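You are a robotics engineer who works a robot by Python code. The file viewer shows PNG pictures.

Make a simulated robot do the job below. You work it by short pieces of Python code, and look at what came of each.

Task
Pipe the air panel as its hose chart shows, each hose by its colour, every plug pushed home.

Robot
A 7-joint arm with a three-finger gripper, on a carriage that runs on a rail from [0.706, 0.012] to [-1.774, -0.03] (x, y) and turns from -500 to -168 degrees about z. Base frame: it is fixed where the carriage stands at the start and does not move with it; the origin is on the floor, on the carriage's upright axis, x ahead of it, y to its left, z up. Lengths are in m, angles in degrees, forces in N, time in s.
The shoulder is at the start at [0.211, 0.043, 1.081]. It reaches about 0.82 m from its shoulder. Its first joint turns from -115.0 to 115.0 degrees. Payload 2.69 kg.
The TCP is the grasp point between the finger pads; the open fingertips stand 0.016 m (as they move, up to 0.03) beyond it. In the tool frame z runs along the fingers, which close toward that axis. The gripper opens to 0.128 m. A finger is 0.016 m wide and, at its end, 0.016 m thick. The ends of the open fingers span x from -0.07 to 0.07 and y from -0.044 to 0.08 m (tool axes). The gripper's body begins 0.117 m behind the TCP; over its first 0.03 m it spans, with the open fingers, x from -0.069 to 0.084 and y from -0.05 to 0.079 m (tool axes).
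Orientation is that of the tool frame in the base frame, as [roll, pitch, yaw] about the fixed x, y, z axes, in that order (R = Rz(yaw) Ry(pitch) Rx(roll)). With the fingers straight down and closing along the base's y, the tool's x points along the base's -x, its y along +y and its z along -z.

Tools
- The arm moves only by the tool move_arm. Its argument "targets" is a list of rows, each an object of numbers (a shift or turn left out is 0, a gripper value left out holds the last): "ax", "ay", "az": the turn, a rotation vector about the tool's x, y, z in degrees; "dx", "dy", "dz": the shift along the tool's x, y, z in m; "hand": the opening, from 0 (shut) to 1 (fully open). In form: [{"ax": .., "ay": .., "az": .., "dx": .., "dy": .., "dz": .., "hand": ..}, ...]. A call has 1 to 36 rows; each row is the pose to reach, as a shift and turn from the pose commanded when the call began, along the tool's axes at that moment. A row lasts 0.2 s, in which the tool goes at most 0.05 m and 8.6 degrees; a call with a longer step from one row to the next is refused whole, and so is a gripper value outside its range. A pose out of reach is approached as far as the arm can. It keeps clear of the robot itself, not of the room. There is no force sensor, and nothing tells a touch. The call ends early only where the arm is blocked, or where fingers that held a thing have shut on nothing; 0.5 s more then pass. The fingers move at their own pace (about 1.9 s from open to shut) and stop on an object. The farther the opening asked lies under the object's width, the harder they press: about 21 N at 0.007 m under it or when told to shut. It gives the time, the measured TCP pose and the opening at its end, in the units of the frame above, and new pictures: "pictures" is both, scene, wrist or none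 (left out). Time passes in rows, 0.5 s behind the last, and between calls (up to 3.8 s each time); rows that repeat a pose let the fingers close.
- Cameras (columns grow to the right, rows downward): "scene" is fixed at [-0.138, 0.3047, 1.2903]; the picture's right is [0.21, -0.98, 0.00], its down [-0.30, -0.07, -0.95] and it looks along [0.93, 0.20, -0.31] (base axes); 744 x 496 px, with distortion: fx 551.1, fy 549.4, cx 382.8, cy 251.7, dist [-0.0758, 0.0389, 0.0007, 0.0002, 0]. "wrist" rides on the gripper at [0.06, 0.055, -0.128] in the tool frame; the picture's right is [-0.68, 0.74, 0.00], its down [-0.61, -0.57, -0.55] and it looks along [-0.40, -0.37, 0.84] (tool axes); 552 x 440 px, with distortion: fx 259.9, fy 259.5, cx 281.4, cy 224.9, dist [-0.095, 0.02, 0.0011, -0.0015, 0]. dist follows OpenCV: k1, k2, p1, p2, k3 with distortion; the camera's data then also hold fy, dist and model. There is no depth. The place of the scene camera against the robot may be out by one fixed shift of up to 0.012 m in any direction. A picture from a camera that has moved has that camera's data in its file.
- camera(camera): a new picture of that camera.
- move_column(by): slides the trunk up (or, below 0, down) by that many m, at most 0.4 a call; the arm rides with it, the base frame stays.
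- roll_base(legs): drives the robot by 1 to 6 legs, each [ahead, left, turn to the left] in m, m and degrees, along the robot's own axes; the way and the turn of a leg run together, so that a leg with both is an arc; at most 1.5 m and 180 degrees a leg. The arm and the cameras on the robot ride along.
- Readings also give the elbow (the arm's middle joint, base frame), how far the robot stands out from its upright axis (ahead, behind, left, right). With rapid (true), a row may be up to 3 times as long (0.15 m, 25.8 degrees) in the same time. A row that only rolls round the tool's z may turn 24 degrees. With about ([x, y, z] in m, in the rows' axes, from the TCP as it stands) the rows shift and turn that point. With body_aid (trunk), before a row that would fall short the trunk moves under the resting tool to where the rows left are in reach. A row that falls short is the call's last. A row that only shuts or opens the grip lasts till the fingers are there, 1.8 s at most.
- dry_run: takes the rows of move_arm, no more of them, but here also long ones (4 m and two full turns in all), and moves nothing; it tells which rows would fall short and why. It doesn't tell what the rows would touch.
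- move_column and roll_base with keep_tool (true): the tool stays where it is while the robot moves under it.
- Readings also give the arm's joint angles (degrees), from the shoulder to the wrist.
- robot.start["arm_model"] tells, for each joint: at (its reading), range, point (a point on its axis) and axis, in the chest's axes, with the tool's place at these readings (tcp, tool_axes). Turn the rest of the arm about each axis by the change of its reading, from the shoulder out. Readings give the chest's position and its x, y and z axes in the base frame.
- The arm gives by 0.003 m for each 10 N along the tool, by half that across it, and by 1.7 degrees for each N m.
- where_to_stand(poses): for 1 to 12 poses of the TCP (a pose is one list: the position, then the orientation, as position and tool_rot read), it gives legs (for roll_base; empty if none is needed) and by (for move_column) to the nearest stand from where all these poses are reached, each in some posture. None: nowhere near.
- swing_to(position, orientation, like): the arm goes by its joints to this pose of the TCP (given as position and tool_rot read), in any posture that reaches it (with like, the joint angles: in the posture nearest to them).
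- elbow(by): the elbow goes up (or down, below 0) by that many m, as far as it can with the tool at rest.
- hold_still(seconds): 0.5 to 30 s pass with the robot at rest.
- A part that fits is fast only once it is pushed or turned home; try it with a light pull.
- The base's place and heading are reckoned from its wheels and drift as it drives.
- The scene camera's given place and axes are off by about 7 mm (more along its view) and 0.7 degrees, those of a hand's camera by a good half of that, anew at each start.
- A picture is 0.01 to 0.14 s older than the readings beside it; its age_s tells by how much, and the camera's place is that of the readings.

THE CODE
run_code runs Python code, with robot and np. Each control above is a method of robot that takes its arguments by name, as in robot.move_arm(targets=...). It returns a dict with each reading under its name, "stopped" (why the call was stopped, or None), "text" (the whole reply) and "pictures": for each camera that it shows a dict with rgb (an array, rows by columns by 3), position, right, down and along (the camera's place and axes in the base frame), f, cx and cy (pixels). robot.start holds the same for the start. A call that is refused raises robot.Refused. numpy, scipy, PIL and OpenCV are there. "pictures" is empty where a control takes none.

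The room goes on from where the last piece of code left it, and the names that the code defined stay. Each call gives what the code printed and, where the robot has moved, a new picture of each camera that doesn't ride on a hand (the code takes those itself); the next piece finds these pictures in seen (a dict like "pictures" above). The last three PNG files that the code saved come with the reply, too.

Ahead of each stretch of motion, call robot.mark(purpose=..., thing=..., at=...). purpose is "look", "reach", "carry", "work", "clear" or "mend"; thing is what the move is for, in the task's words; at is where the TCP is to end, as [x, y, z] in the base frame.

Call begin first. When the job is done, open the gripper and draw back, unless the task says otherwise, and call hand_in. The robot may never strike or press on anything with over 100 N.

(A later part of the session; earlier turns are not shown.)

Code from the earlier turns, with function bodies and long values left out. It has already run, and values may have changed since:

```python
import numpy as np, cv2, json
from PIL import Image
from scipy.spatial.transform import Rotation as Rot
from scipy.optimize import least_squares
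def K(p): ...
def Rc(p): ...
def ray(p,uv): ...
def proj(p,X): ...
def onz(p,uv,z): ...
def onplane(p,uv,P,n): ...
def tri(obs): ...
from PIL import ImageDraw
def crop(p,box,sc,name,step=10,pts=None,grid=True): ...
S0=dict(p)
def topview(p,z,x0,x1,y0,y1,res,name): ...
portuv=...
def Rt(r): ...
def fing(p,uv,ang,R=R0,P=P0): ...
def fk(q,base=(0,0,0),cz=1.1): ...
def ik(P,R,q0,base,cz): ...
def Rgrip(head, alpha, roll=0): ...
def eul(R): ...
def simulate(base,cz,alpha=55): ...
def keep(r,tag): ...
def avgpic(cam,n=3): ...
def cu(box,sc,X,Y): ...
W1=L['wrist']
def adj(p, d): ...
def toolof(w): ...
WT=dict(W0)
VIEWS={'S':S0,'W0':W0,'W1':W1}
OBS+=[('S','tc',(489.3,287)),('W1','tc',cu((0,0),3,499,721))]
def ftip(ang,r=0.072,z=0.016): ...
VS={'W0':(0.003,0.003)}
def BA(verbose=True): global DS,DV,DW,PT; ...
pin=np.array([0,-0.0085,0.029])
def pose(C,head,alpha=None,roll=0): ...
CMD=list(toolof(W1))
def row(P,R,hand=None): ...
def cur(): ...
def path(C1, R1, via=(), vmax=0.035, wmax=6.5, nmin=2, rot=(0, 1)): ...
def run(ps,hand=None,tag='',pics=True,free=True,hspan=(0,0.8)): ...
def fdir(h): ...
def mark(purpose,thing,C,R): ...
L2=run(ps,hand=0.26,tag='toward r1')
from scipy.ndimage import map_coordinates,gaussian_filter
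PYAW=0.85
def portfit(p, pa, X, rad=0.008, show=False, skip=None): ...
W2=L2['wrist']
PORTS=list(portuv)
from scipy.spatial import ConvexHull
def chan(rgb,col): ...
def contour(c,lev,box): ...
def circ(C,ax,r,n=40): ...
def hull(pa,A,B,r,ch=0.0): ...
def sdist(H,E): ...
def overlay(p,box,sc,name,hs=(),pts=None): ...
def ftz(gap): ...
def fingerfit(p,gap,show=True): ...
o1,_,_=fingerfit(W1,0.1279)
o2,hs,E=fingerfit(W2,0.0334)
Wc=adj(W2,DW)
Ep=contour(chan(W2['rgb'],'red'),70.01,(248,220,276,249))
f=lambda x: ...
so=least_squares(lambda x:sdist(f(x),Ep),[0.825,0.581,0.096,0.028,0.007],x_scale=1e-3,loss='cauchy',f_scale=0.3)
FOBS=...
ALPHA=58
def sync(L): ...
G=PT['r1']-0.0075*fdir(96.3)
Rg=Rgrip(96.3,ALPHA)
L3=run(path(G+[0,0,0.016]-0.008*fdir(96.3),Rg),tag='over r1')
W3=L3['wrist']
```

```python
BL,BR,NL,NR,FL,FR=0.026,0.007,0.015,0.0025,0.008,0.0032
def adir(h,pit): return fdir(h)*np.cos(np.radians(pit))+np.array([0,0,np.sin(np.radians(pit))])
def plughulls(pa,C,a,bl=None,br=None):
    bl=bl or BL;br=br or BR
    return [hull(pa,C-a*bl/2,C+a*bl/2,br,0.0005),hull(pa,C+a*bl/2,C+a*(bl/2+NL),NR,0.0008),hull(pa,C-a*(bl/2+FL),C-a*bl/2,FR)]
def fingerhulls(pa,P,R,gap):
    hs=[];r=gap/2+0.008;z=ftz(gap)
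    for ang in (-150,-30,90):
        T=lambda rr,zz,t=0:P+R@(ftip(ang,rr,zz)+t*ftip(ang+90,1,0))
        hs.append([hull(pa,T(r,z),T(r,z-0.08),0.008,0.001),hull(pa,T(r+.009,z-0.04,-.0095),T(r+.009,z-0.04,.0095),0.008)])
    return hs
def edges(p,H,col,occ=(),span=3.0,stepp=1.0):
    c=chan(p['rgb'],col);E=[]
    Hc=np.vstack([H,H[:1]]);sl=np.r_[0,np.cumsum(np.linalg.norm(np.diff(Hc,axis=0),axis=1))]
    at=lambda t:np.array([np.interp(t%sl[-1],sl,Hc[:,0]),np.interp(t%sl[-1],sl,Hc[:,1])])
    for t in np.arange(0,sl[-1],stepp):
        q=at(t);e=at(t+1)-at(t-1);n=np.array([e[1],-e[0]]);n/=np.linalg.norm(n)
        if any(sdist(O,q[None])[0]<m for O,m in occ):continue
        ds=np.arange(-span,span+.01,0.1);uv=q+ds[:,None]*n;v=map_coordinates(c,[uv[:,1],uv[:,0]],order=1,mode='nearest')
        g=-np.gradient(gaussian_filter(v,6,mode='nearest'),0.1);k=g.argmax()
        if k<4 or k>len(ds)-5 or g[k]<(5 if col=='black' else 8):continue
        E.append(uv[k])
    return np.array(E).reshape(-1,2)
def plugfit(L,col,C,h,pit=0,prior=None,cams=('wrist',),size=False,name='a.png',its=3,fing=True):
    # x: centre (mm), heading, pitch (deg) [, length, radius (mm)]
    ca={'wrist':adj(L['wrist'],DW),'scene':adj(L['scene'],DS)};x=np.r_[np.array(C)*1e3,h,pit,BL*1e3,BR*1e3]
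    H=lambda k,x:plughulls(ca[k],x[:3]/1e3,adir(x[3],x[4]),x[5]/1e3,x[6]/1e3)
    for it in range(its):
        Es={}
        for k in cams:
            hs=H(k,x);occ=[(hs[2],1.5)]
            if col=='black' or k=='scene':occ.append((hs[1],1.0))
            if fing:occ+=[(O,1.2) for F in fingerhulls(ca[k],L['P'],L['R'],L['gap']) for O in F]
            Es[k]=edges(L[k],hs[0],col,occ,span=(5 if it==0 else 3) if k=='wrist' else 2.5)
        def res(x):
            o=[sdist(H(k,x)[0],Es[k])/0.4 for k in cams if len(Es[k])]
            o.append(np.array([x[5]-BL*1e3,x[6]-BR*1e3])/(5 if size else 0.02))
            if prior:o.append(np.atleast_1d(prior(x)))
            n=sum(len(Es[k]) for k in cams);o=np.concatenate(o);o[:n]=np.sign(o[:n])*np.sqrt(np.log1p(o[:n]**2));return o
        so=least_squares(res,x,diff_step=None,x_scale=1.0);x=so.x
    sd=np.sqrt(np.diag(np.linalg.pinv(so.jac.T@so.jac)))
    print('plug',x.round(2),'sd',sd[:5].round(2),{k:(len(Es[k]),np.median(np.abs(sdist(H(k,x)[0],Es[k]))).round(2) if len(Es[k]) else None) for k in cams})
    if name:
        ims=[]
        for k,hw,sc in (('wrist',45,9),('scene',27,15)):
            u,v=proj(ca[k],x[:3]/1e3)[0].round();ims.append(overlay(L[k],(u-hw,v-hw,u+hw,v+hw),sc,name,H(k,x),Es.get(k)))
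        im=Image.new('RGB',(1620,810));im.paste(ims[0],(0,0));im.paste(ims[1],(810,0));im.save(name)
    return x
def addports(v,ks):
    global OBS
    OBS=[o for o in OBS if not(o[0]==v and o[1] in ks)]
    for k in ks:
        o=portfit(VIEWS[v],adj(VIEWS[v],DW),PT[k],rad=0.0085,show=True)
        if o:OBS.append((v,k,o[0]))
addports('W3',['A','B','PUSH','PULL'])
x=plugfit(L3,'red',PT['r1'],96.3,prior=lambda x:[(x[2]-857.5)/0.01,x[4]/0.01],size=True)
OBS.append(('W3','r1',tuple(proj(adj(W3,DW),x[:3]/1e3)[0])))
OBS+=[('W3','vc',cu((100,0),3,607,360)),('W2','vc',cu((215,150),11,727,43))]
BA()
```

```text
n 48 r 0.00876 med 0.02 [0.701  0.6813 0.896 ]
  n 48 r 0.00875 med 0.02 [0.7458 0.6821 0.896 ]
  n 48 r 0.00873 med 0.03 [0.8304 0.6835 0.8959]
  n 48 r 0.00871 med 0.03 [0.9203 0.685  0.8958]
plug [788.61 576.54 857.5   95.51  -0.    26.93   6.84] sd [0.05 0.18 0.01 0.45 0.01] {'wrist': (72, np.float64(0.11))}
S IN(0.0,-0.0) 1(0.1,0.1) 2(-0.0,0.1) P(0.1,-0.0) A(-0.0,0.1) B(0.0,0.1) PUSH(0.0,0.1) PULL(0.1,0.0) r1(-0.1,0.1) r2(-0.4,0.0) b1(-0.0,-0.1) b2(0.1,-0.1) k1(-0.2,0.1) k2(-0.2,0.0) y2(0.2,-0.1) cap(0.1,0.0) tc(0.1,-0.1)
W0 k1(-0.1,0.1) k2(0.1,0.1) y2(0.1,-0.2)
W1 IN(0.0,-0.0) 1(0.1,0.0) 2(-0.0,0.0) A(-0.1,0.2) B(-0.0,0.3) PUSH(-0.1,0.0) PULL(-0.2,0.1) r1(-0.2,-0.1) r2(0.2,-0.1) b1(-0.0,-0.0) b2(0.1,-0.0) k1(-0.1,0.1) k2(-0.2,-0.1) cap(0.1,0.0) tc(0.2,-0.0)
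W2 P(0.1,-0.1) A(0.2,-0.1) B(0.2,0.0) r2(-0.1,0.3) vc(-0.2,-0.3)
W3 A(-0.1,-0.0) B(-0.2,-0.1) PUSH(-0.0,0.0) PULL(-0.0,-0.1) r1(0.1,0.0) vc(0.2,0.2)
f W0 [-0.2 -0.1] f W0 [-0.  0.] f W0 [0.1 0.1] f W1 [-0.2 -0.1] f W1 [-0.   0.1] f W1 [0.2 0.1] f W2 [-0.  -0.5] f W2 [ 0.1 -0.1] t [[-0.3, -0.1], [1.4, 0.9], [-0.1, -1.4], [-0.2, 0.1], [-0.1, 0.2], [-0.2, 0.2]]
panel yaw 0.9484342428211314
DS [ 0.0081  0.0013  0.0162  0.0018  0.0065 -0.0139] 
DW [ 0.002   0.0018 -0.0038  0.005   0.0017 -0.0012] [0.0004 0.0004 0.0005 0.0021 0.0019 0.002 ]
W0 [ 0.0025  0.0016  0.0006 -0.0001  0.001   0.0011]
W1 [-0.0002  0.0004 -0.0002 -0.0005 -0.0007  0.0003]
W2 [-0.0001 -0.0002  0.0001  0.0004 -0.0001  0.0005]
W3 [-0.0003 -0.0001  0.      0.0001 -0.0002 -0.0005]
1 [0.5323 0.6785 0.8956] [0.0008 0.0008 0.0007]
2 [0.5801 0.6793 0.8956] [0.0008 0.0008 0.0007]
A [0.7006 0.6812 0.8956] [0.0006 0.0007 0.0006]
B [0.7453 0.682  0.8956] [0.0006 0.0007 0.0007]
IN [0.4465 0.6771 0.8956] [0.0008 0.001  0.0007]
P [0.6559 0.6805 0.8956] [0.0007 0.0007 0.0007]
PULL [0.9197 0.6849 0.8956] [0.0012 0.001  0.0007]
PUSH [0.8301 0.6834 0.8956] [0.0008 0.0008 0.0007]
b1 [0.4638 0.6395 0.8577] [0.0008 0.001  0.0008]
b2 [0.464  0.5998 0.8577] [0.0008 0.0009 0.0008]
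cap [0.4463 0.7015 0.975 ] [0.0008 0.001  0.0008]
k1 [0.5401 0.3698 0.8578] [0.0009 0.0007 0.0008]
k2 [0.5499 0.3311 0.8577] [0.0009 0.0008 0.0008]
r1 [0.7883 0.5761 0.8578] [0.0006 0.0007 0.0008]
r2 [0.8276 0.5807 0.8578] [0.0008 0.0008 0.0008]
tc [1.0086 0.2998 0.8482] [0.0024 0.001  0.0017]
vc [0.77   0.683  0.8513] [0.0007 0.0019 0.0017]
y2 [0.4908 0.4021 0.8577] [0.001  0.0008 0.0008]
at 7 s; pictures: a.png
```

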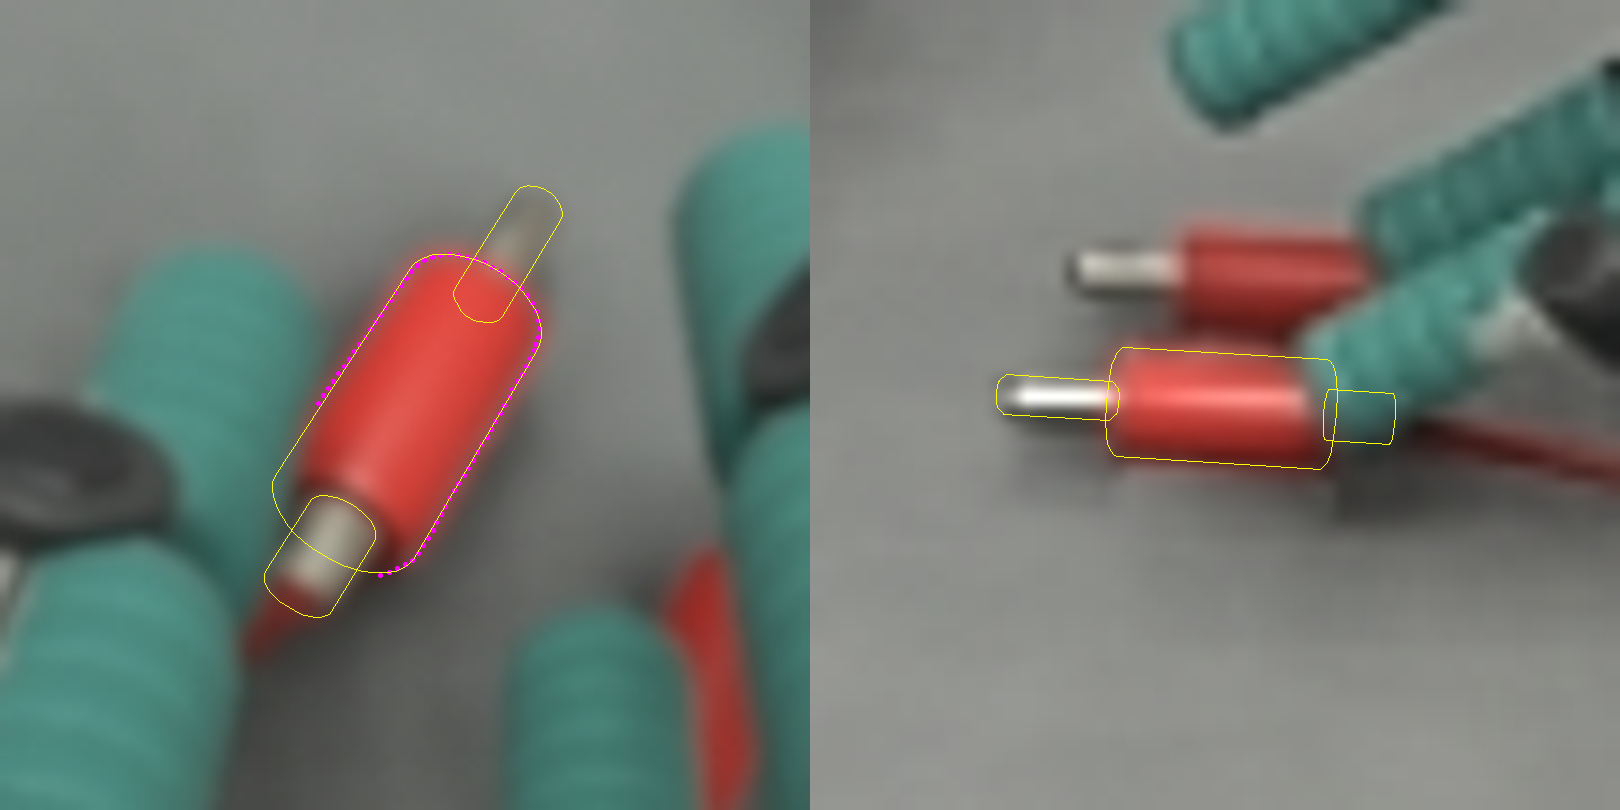

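```python
BL,NL=0.0272,0.014
sync(L3)
G=np.array([0.7886,0.5764,0.858])-0.0072*fdir(96);Rg=Rgrip(96,ALPHA)
mark('reach','red hose plug',G,Rg)
ps=path(G,Rg,via=[G+[0,0,0.008]],vmax=0.007)
L4=run(ps,hand=0.183,tag='at r1',hspan=(0,0.55))
x=plugfit(L4,'red',PT['r1'],96,prior=lambda x:[(x[2]-857.7)/0.01,x[4]/0.01])
def showf(L,name='b.png',hw=40):
    c=adj(L['scene'],DS);u,v=proj(c,L['C'])[0].round()
    overlay(L['scene'],(u-hw,v-hw*3//4,u+hw,v+hw*3//4),560//hw,name,[F[0] for F in fingerhulls(c,L['P'],L['R'],L['gap'])])
showf(L4)
```

```text
at r1 t 8.5 stopped None pinch [0.7872 0.5698 0.8575] gap 0.023 q [-25.7, 63.4, 50.0, 132.4, 87.7, 69.0, -111.8] cz 1.1037
   meas-cmd mm [-2.1  0.5 -0.6] deg [ 0.17 -0.03  0.19]
["joints allow a turn about the tool's z of: [300.0, -110.0]"]
plug [787.38 575.21 857.7   94.51   0.    27.2    6.98] sd [0.06 0.12 0.01 0.54 0.01] {'wrist': (56, np.float64(0.12))}
at 9 s; pictures: scene, a.png, b.png
```

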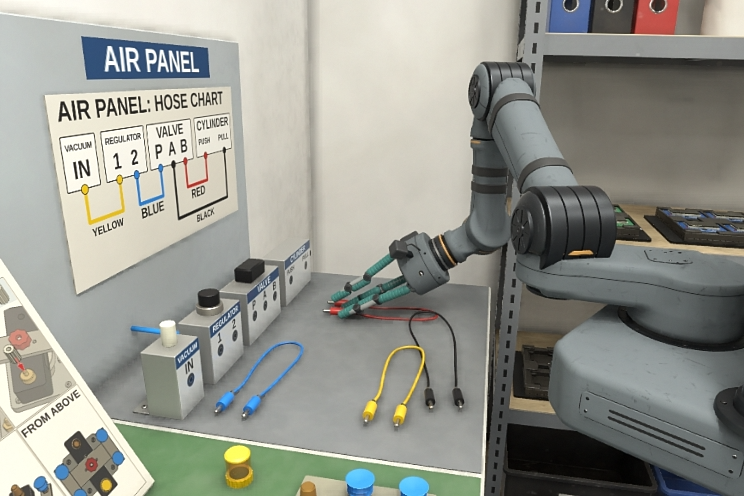

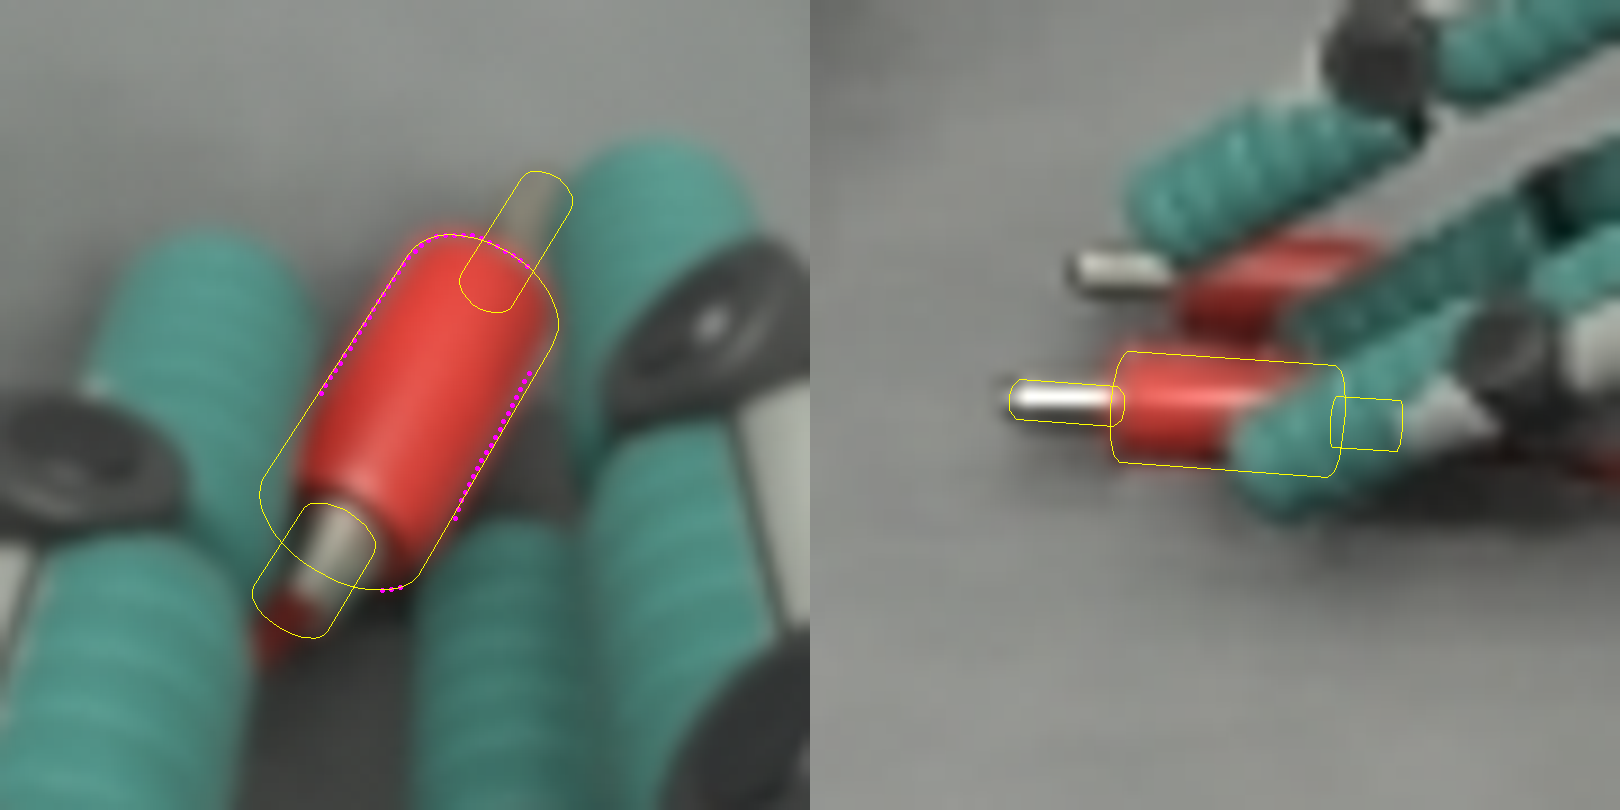

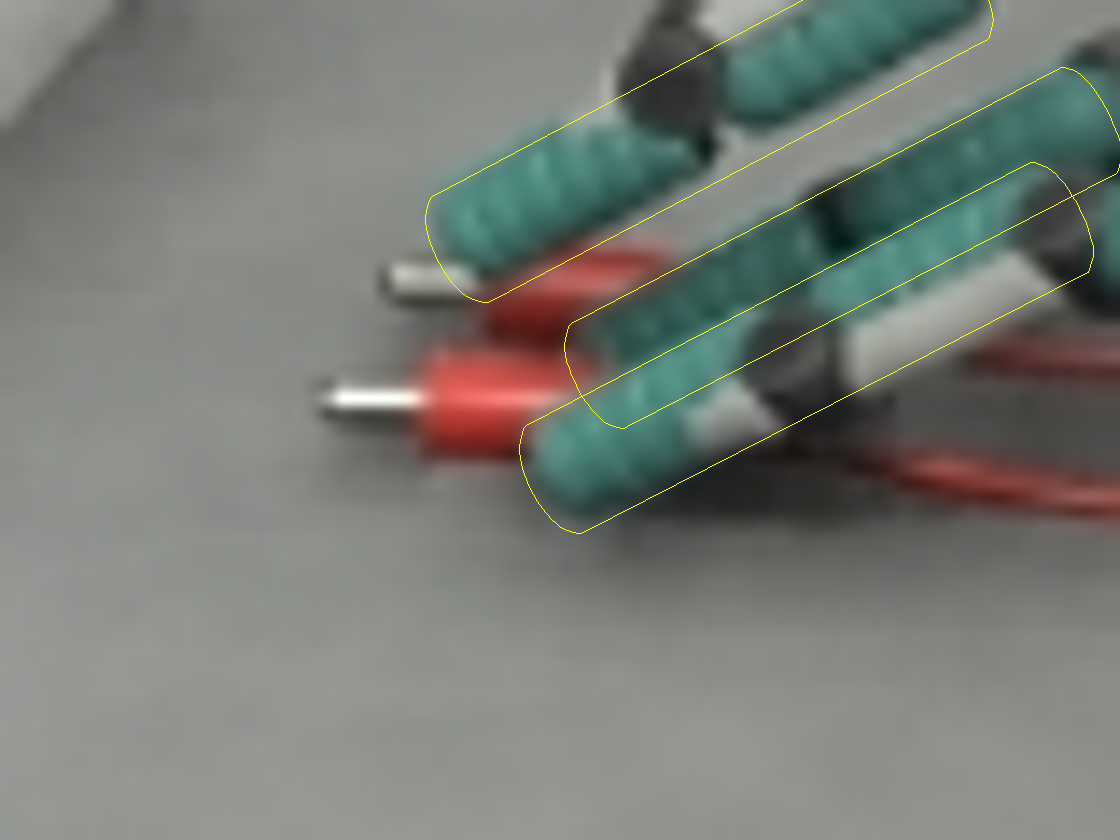

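```python
W4=L4['wrist'];VIEWS['W4']=W4
for v in ['W1','W2','W3','W4']:VS[v]=(0.001,0.002)
addports('W4',['A','B','PUSH','PULL'])
OBS.append(('W4','r1',tuple(proj(adj(W4,DW),x[:3]/1e3)[0])))
def scenefinger(L,ang):
    c=adj(L['scene'],DS);i=(-150,-30,90).index(ang);T=ftip(ang,L['gap']/2+.008,ftz(L['gap']));uv=proj(c,L['P']+L['R']@T)[0]
    H=fingerhulls(c,L['P'],L['R'],L['gap'])[i][0];sh=np.zeros(3)
    for it in range(3):
        E=edges(L['scene'],H+sh[:2],'green',span=2.5,stepp=0.7);E=E[np.linalg.norm(E-uv-sh[:2],axis=1)<9]
        sh=least_squares(lambda x:sdist(H+x[:2],E)-x[2],sh,loss='cauchy',f_scale=0.3).x
    print(L['tag'],ang,sh.round(2),len(E));return T,tuple(uv+sh[:2])
FOBS=FOBS[:6]
for v,LL,angs in (('W2',L2,[90]),('W3',L3,[90]),('W4',L4,[90])):
    for a in angs:FOBS.append((v,*scenefinger(LL,a)))
BA()
def truepose(v): return toolof(adj(VIEWS[v],DV[v]))
for v,LL in (('W2',L2),('W3',L3),('W4',L4)):
    P,R=truepose(v);print(v,P+R@pin,LL['C'],LL['cmd'][0]+LL['cmd'][1]@pin,LL['r']['position'],LL['P'])
```

```text
n 48 r 0.00878 med 0.02 [0.7002 0.6812 0.8944]
  n 48 r 0.00874 med 0.02 [0.7449 0.682  0.8945]
  n 48 r 0.00872 med 0.02 [0.8291 0.6834 0.8945]
  n 48 r 0.00869 med 0.02 [0.9184 0.6849 0.8947]
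toward r1 90 [-0.04 -0.36 -0.55] 36
over r1 90 [-0.12 -0.08 -0.56] 36
at r1 90 [ 0.69 -1.03 -0.27] 36
S IN(0.1,-0.0) 1(0.1,0.1) 2(0.0,0.1) P(-0.0,-0.0) A(-0.0,0.0) B(0.0,-0.0) PUSH(0.0,-0.0) PULL(0.1,-0.1) r1(-0.1,0.1) r2(-0.4,-0.0) b1(-0.0,-0.0) b2(0.1,0.0) k1(-0.2,0.1) k2(-0.2,0.0) y2(0.2,-0.1) cap(0.1,0.1) tc(0.1,-0.1)
W0 k1(-0.1,0.1) k2(0.1,0.1) y2(0.1,-0.1)
W1 IN(0.0,-0.0) 1(0.1,0.0) 2(-0.0,0.0) A(-0.0,0.1) B(0.0,0.2) PUSH(0.0,-0.0) PULL(-0.1,0.1) r1(-0.2,-0.1) r2(0.1,-0.0) b1(-0.0,-0.0) b2(0.1,0.0) k1(-0.1,0.0) k2(-0.2,-0.1) cap(0.1,0.0) tc(0.1,-0.0)
W2 P(0.1,-0.1) A(0.1,0.0) B(0.1,0.0) r2(-0.1,0.3) vc(-0.3,-0.3)
W3 A(-0.0,-0.0) B(-0.1,-0.1) PUSH(-0.0,-0.1) PULL(-0.1,-0.2) r1(-0.0,0.1) vc(0.2,0.2)
W4 A(-0.0,-0.0) B(-0.1,-0.0) PUSH(0.0,0.1) PULL(-0.1,0.1) r1(0.1,-0.1)
f W0 [-0.  -0.1] f W0 [-0. -0.] f W0 [-0.   0.1] f W1 [-0.1 -0.2] f W1 [0. 0.] f W1 [ 0.1 -0. ] f W2 [ 0.2 -0.1] f W3 [0.2 0. ] f W4 [-0.2  0.1] t [[-0.3, -0.1], [1.4, 0.8], [-0.1, -1.5], [-0.2, 0.1], [-0.1, 0.1], [-0.2, 0.1]]
panel yaw 0.9358237054257273
DS [ 0.0082  0.0014  0.0143  0.0009  0.0061 -0.0132] 
DW [ 0.0019  0.0018 -0.0038  0.0051  0.0022 -0.0009] [0.0004 0.0005 0.0005 0.0025 0.0021 0.002 ]
W0 [0.0014 0.0013 0.0007 0.0002 0.0012 0.0012]
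W1 [-0.0001  0.0002 -0.0001  0.0001 -0.0004  0.0006]
W2 [-0.0001 -0.0004 -0.0002  0.0004 -0.0007  0.0007]
W3 [-0.0007 -0.0002  0.0006  0.0002 -0.0006 -0.0011]
W4 [ 0.0004  0.0001 -0.0005 -0.0002 -0.      0.0005]
1 [0.5318 0.6793 0.8946] [0.0009 0.0009 0.0008]
2 [0.5797 0.6801 0.8946] [0.0009 0.0009 0.0008]
A [0.7003 0.682  0.8946] [0.0008 0.0008 0.0008]
B [0.7451 0.6828 0.8946] [0.0008 0.0008 0.0008]
IN [0.4458 0.6779 0.8946] [0.0009 0.0011 0.0008]
P [0.6553 0.6813 0.8946] [0.0009 0.0008 0.0008]
PULL [0.9198 0.6857 0.8946] [0.0012 0.001  0.0008]
PUSH [0.83   0.6842 0.8946] [0.0009 0.0009 0.0008]
b1 [0.4631 0.6403 0.8565] [0.0009 0.0011 0.0009]
b2 [0.4633 0.6005 0.8565] [0.0009 0.001  0.0009]
cap [0.4457 0.7024 0.9743] [0.0009 0.0011 0.0009]
k1 [0.5395 0.3699 0.8565] [0.001  0.0009 0.0009]
k2 [0.5494 0.3311 0.8565] [0.001  0.0009 0.0009]
r1 [0.7882 0.5766 0.8565] [0.0007 0.0008 0.0008]
r2 [0.8278 0.5812 0.8565] [0.0009 0.0008 0.0009]
tc [1.009  0.2998 0.8465] [0.0025 0.0012 0.0017]
vc [0.7699 0.6839 0.8501] [0.0009 0.002  0.0018]
y2 [0.4902 0.4023 0.8564] [0.0011 0.001  0.0009]
W2 [0.7703 0.5502 0.9799] [0.7708 0.5501 0.9799] [0.7707 0.553  0.9779] [0.7727, 0.5354, 1.0059] [0.7733 0.5343 1.0056]
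W3 [0.7893 0.5608 0.8742] [0.7897 0.5606 0.8751] [0.79   0.5609 0.8735] [0.7914, 0.5409, 0.8968] [0.7918 0.5408 0.8977]
W4 [0.7874 0.5696 0.8581] [0.7872 0.5698 0.8575] [0.7894 0.5692 0.858 ] [0.7895, 0.5497, 0.882] [0.7893 0.5497 0.88  ]
at 9 s; pictures: none, as the robot has not moved
```

```python
C,R=cur();C1=C+[0.001,0,-0.0015]
mark('reach','red hose plug',C1,R)
p1=(C1-R@pin,R)
L5=run([p1,p1],hand=[0.183,0.0],tag='grip r1')
x=plugfit(L5,'red',PT['r1'],96,cams=('wrist','scene'))
showf(L5)
```

```text
grip r1 t 13.8 stopped None pinch [0.7902 0.5691 0.856 ] gap 0.0162 q [-25.6, 63.6, 50.7, 132.1, 87.4, 69.5, -112.3] cz 1.1036
   meas-cmd mm [-0.1 -0.3 -0.6] deg [ 0.46 -0.03  0.11]
["joints allow a turn about the tool's z of: [300.0, -110.0]"]
plug [789.77 575.87 856.55  95.     3.95  27.2    7.  ] sd [0.19 0.35 0.41 1.09 2.57] {'wrist': (29, np.float64(0.08)), 'scene': (18, np.float64(0.37))}
at 14 s; pictures: scene, a.png, b.png
```

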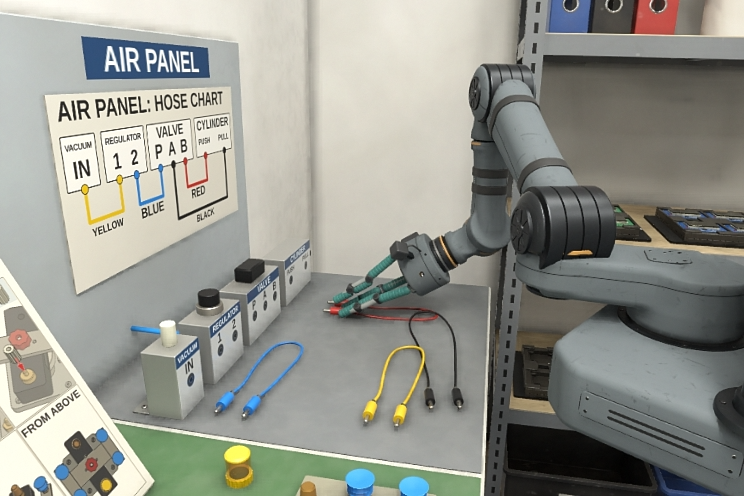

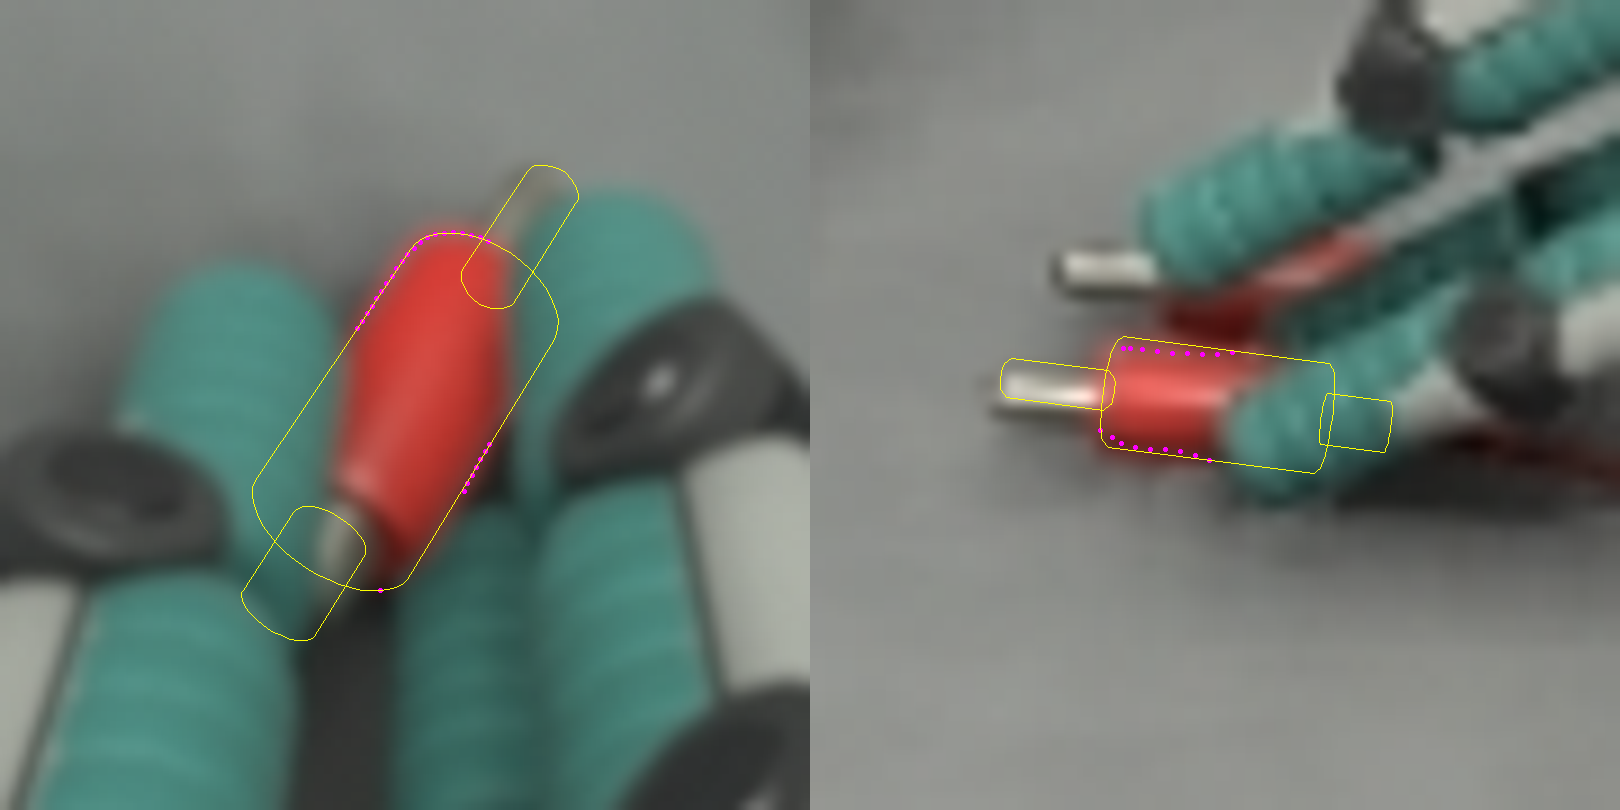

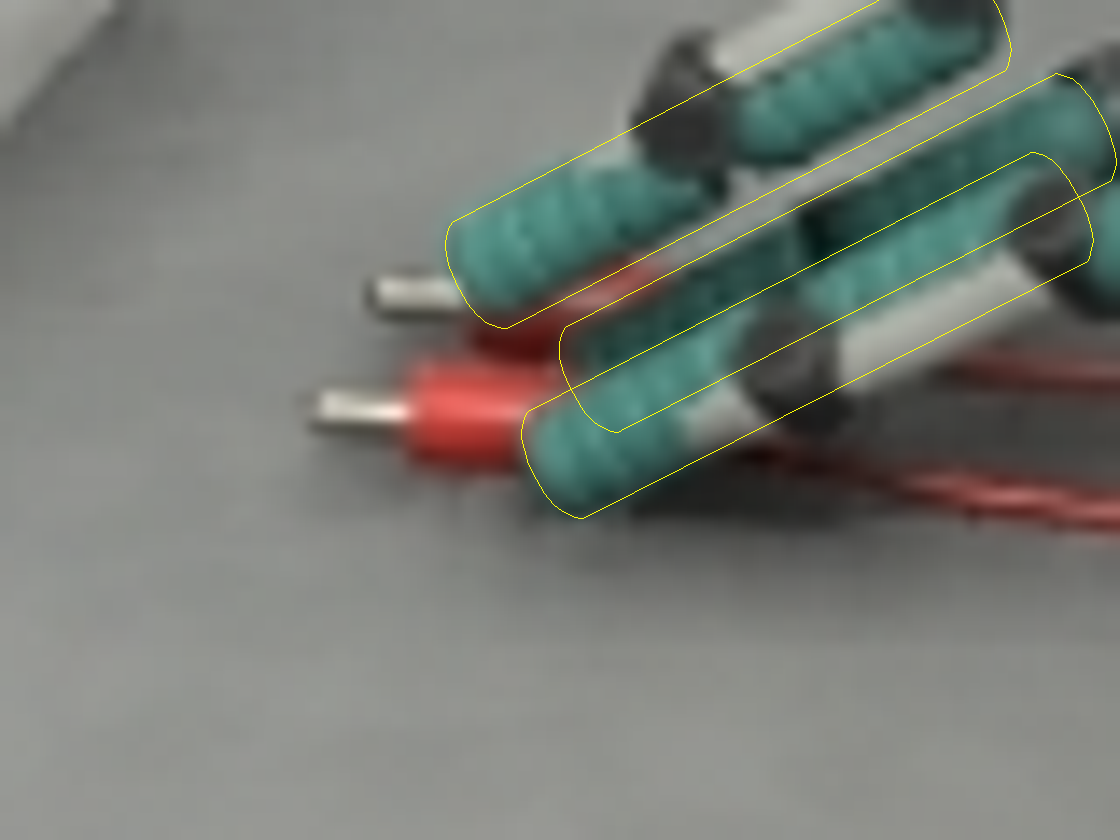

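```python
PYAW=0.94;N=fdir(90+PYAW);EX=fdir(PYAW);UP=np.array([0,0,1.])
Ri=Rgrip(90+PYAW,ALPHA)
C,R=cur();C1=PT['B']-N*(0.0344+0.014)
mark('carry','red hose plug to valve B',C1,Ri)
L6=run(path(C1,Ri,via=[C+[0,0,0.04]],vmax=0.018),tag='before B')
x=plugfit(L6,'red',L6['C']+N*0.007,91,cams=('wrist','scene'))
crop(L6['wrist'],(130,0,430,280),5,'b.png',step=20,pts=proj(adj(L6['wrist'],DW),[PT[k] for k in PORTS]))
```

```text
before B t 16.4 stopped None pinch [0.7446 0.6351 0.8915] gap 0.0162 q [-37.3, 59.6, 42.4, 134.3, 106.0, 66.0, -104.6] cz 1.103
   meas-cmd mm [-1.3  0.6 -3.2] deg [0.29 0.14 0.03]
["joints allow a turn about the tool's z of: [280.0, -120.0]"]
plug [744.03 641.01 893.09  87.76   2.1   27.2    6.99] sd [0.23 0.37 0.47 1.05 2.62] {'wrist': (28, np.float64(0.07)), 'scene': (16, np.float64(0.41))}
at 17 s; pictures: scene, a.png, b.png
```

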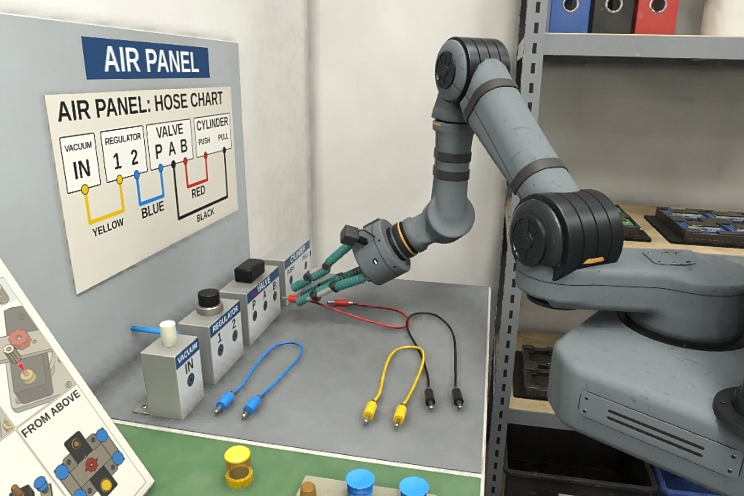

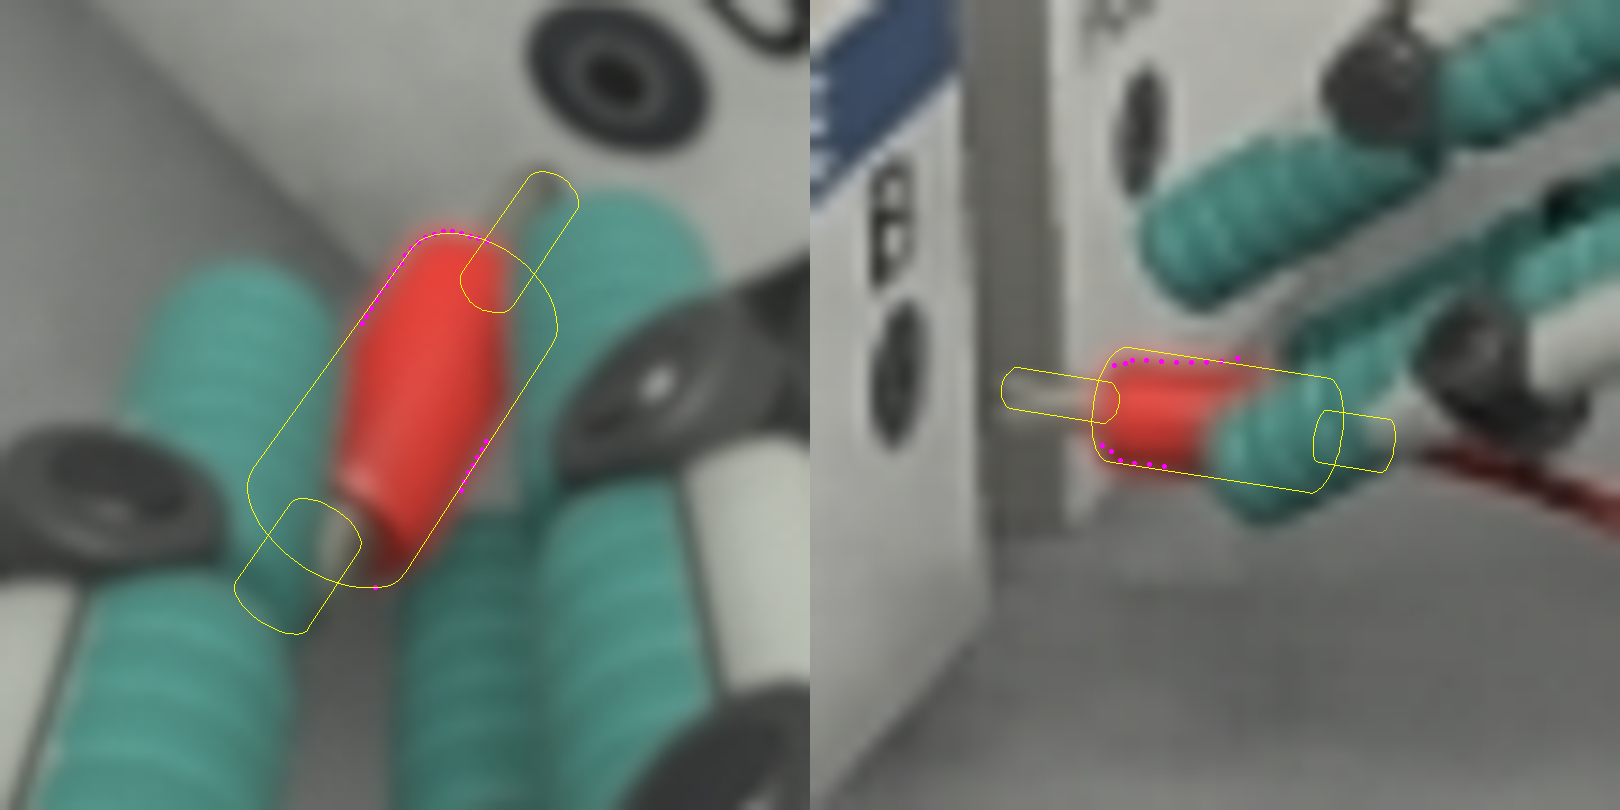

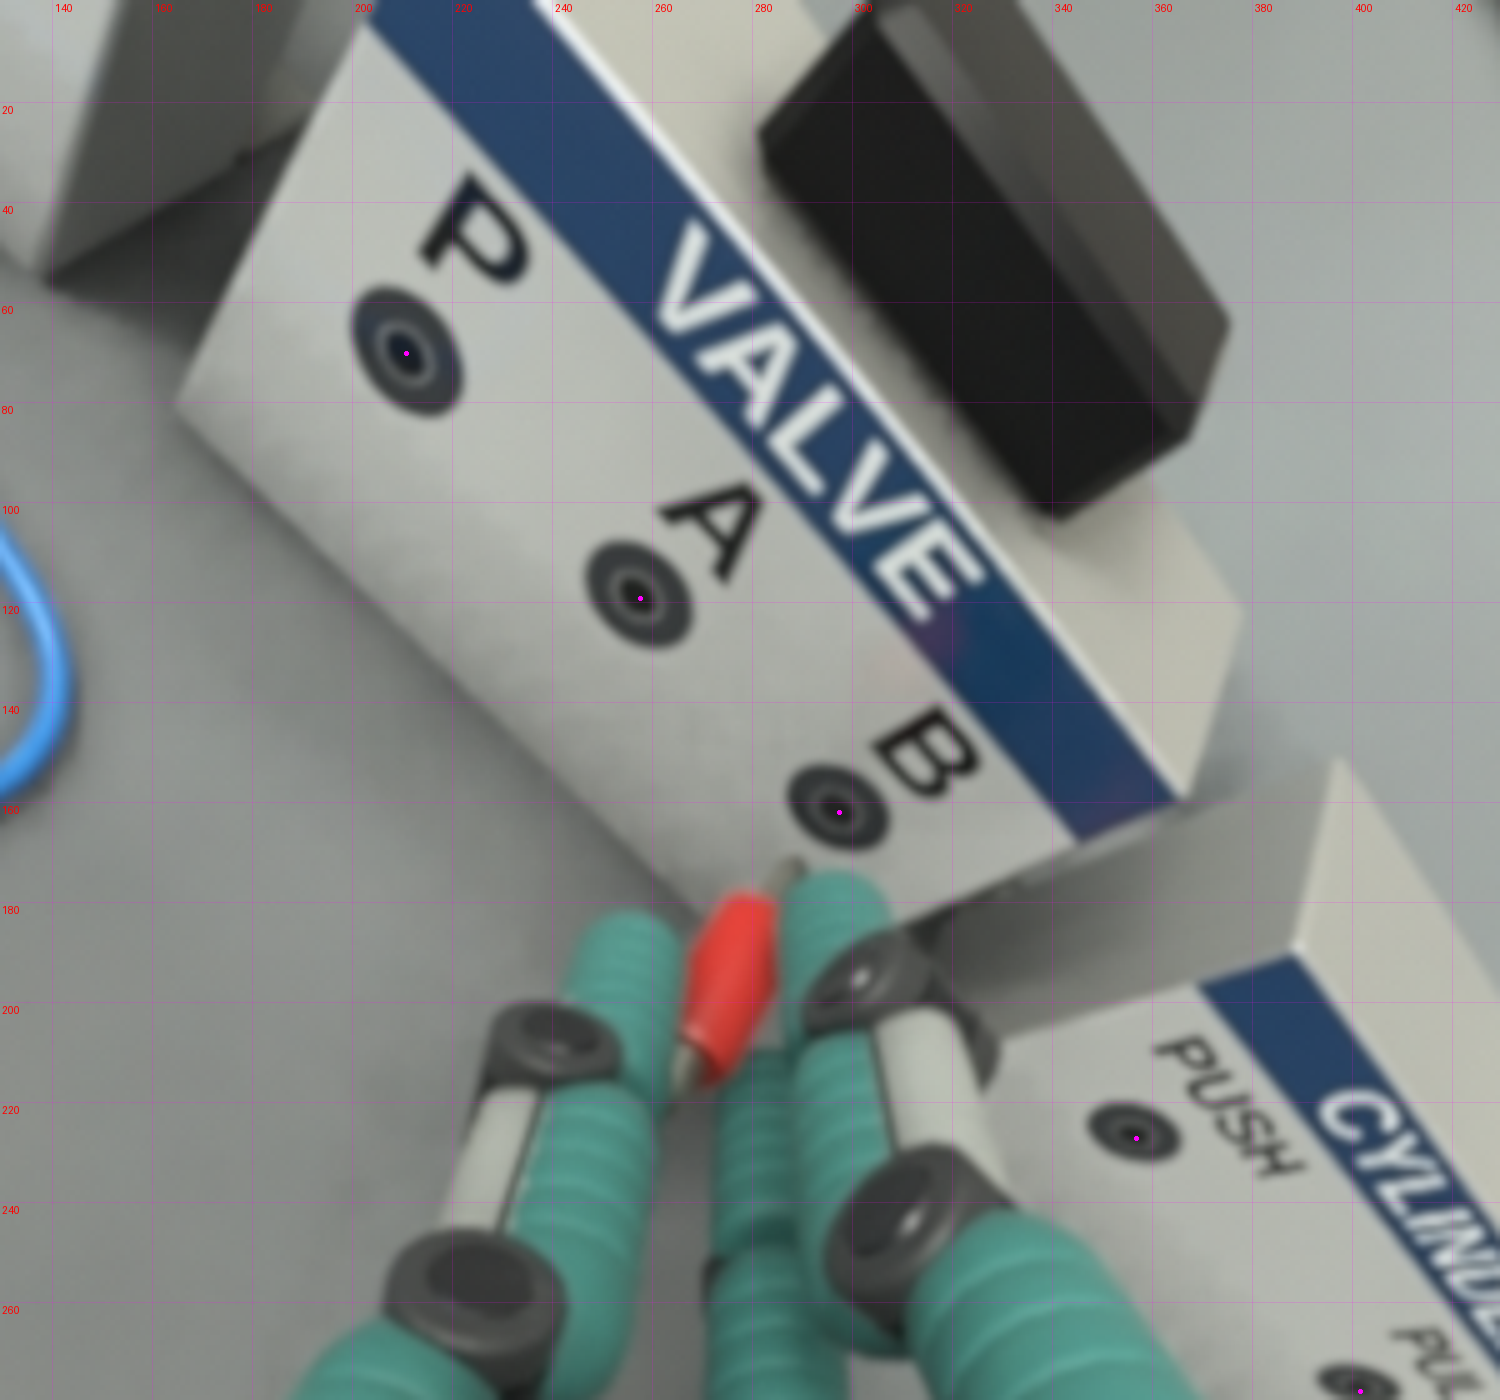

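```python
VIEWS['W6']=L6['wrist'];VS['W6']=(0.001,0.002);addports('W6',['P','A','B','PUSH'])
FOBS.append(('W6',*scenefinger(L6,90)))
Sc=adj(S0,DS)
for k in PORTS:
    o=portfit(S0,Sc,PT[k],rad=0.0087);print(k,np.round(o[0],2),portuv[k],o[2]) if o else None
BA(False);print(DS,DW,[PT[k] for k in ('B','r1')])
def locate(L,ks=None):
    # refine the hand's pose from the readings and the ports in its picture
    if 'w0' not in L:L['w0']=L['wrist']
    w=L['w0'];wa=adj(w,DW);ob=[]
    for k in ks or [k for k in PORTS if k not in DONE]:
        Xc=(PT[k]-wa['position'])@Rc(wa);u,v=proj(wa,PT[k])[0]
        if Xc[2]<0.03 or np.hypot(*Xc[:2])/Xc[2]>1.4 or not(12<u<540 and 12<v<420):continue
        if any(sdist(O,np.array([[u,v]]))[0]<0 for F in fingerhulls(wa,*toolof(w),L['gap']) for O in F):continue
        o=portfit(w,wa,PT[k],rad=0.0087)
        if o and o[2]>=24 and np.linalg.norm(o[1]-PT[k])<0.005:ob.append((k,o[0],o[2]))
    P2=np.array(L['r']['position']);R2=Rt(L['r'])
    def res(d):
        q=adj(w,d);P,R=toolof(q);o=[d[:3]/0.001,d[3:]/0.002,(P-P2)/0.001,Rot.from_matrix(R@R2.T).as_rotvec()/0.002]
        if ob:o.append((proj(adj(q,DW),[PT[k] for k,_,_ in ob])-np.array([uv for _,uv,_ in ob])).ravel()/0.2)
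        return np.concatenate(o)
    so=least_squares(res,np.zeros(6),x_scale=1e-3);L['wrist']=adj(w,so.x);L['P'],L['R']=toolof(L['wrist']);L['C']=L['P']+L['R']@pin
    print('located',L['C'],[(k,n) for k,_,n in ob],'res px',(so.fun[12:]*0.2).round(1),'-cmd',((L['P']-L['cmd'][0])*1e3).round(1))
DONE=[]
for LL in (L3,L4,L5,L6):locate(LL)
def inhand(L,col,yaw0=0,pit0=0,sy=1.5,sp=1.5,cams=('wrist','scene'),name='a.png',alpha=None):
    al=np.radians(alpha or ALPHA);a0=L['R']@np.array([0,np.cos(al),np.sin(al)]);h0=np.degrees(np.arctan2(a0[1],a0[0]))+yaw0;p0=np.degrees(np.arcsin(a0[2]))+pit0
    pr=lambda x:[(x[:3]-7*adir(x[3],x[4])-L['C']*1e3)@L['R'][:,0]/0.3,(x[3]-h0)/sy,(x[4]-p0)/sp]
    x=plugfit(L,col,L['C']+adir(h0,p0)*0.007,h0,p0,prior=pr,cams=cams,name=name)
    a=adir(x[3],x[4]);L['tip']=x[:3]/1e3+a*(BL/2+NL);L['ax']=a
    print('in tool',(L['R'].T@(x[:3]/1e3-L['C'])*1e3).round(2),'ahead',round((x[:3]-L['C']*1e3)@a,2),'tip',L['tip']);return x
x=inhand(L6,'red')
def rel(X,k): d=(X-PT[k])*1e3;return np.array([d@EX,d@N,d[2]]).round(2)
print('tip-port',rel(L6['tip'],'B'))
def zoomtip(L,k,name='b.png'):
    ims=[]
    for c,D,hw,sc in (('wrist',DW,20,20),('scene',DS,16,25)):
        pa=adj(L[c],D);u,v=proj(pa,L['tip'])[0].round();box=[int(t) for t in (u-hw,v-hw,u+hw,v+hw)]
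        a=L[c]['rgb'].astype(float);sub=a[box[1]:box[3],box[0]:box[2]];lo,hi=np.percentile(sub,[2,97]);a=np.clip((a-lo)/(hi-lo)*255,0,255).astype(np.uint8)
        ims.append(overlay(a,box,sc,name,plughulls(pa,L['tip']-L['ax']*(BL/2+NL),L['ax']),proj(pa,[PT[k]-N*t for t in np.arange(0,0.04,0.004)])))
    im=Image.new('RGB',(1600,800));im.paste(ims[0],(0,0));im.paste(ims[1],(800,0));im.save(name)
zoomtip(L6,'B')
```

```text
n 48 r 0.00874 med 0.04 [0.6554 0.6813 0.8946]
  n 48 r 0.00872 med 0.03 [0.7    0.682  0.8947]
  n 48 r 0.00868 med 0.03 [0.7445 0.6828 0.8948]
  n 48 r 0.00863 med 0.03 [0.8285 0.6842 0.8951]
before B 90 [ 0.54 -0.62 -0.61] 37
IN [190.39 379.2 ] (190.2, 379.2) 48
1 [220.2  349.52] (220, 349.3) 48
2 [234.55 335.19] (234.4, 335) 48
P [254.42 315.38] (254.3, 315.3) 48
A [264.83 305.04] (264.8, 304.8) 48
B [274.62 295.33] (274.3, 295.3) 48
PUSH [290.65 279.29] (290.5, 279.2) 48
PULL [305.33 264.9 ] (305.2, 264.6) 48
[ 0.0084  0.0016  0.0139  0.0009  0.0057 -0.0133] [ 0.0019  0.0017 -0.0038  0.0046  0.0024 -0.0007] [array([0.7452, 0.6832, 0.8943]), array([0.7883, 0.5769, 0.8562])]
located [0.7892 0.5611 0.8739] [('A', 48), ('B', 48), ('PUSH', 48), ('PULL', 48)] res px [-0.   0.1 -0.   0.   0.  -0.   0.  -0.1] -cmd [-0.9  0.3  0.5]
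located [0.7874 0.5695 0.8581] [('A', 48), ('B', 48), ('PUSH', 48), ('PULL', 48)] res px [ 0.   0.  -0.  -0.   0.  -0.  -0.1  0. ] -cmd [-1.9  0.3  0.1]
located [0.7896 0.5695 0.8563] [('A', 48), ('B', 48), ('PUSH', 48), ('PULL', 48)] res px [ 0.  -0.1  0.  -0.   0.   0.1 -0.   0. ] -cmd [-0.8  0.1 -0.4]
located [0.7447 0.6343 0.8922] [('P', 48), ('A', 48), ('B', 48), ('PUSH', 48), ('PULL', 48)] res px [ 0. -0.  0.  0. -0. -0.  0.  0. -0.  0.] -cmd [-1.1 -0.1 -2.5]
plug [744.82 641.35 892.57  88.8    1.14  27.2    6.99] sd [0.15 0.31 0.32 0.64 1.23] {'wrist': (29, np.float64(0.09)), 'scene': (17, np.float64(0.39))}
in tool [-0.19  4.03  5.74] ahead 7.02 tip [0.7454 0.6689 0.8931]
tip-port [ -0.02 -14.23  -1.19]
at 17 s; pictures: a.png, b.png
```

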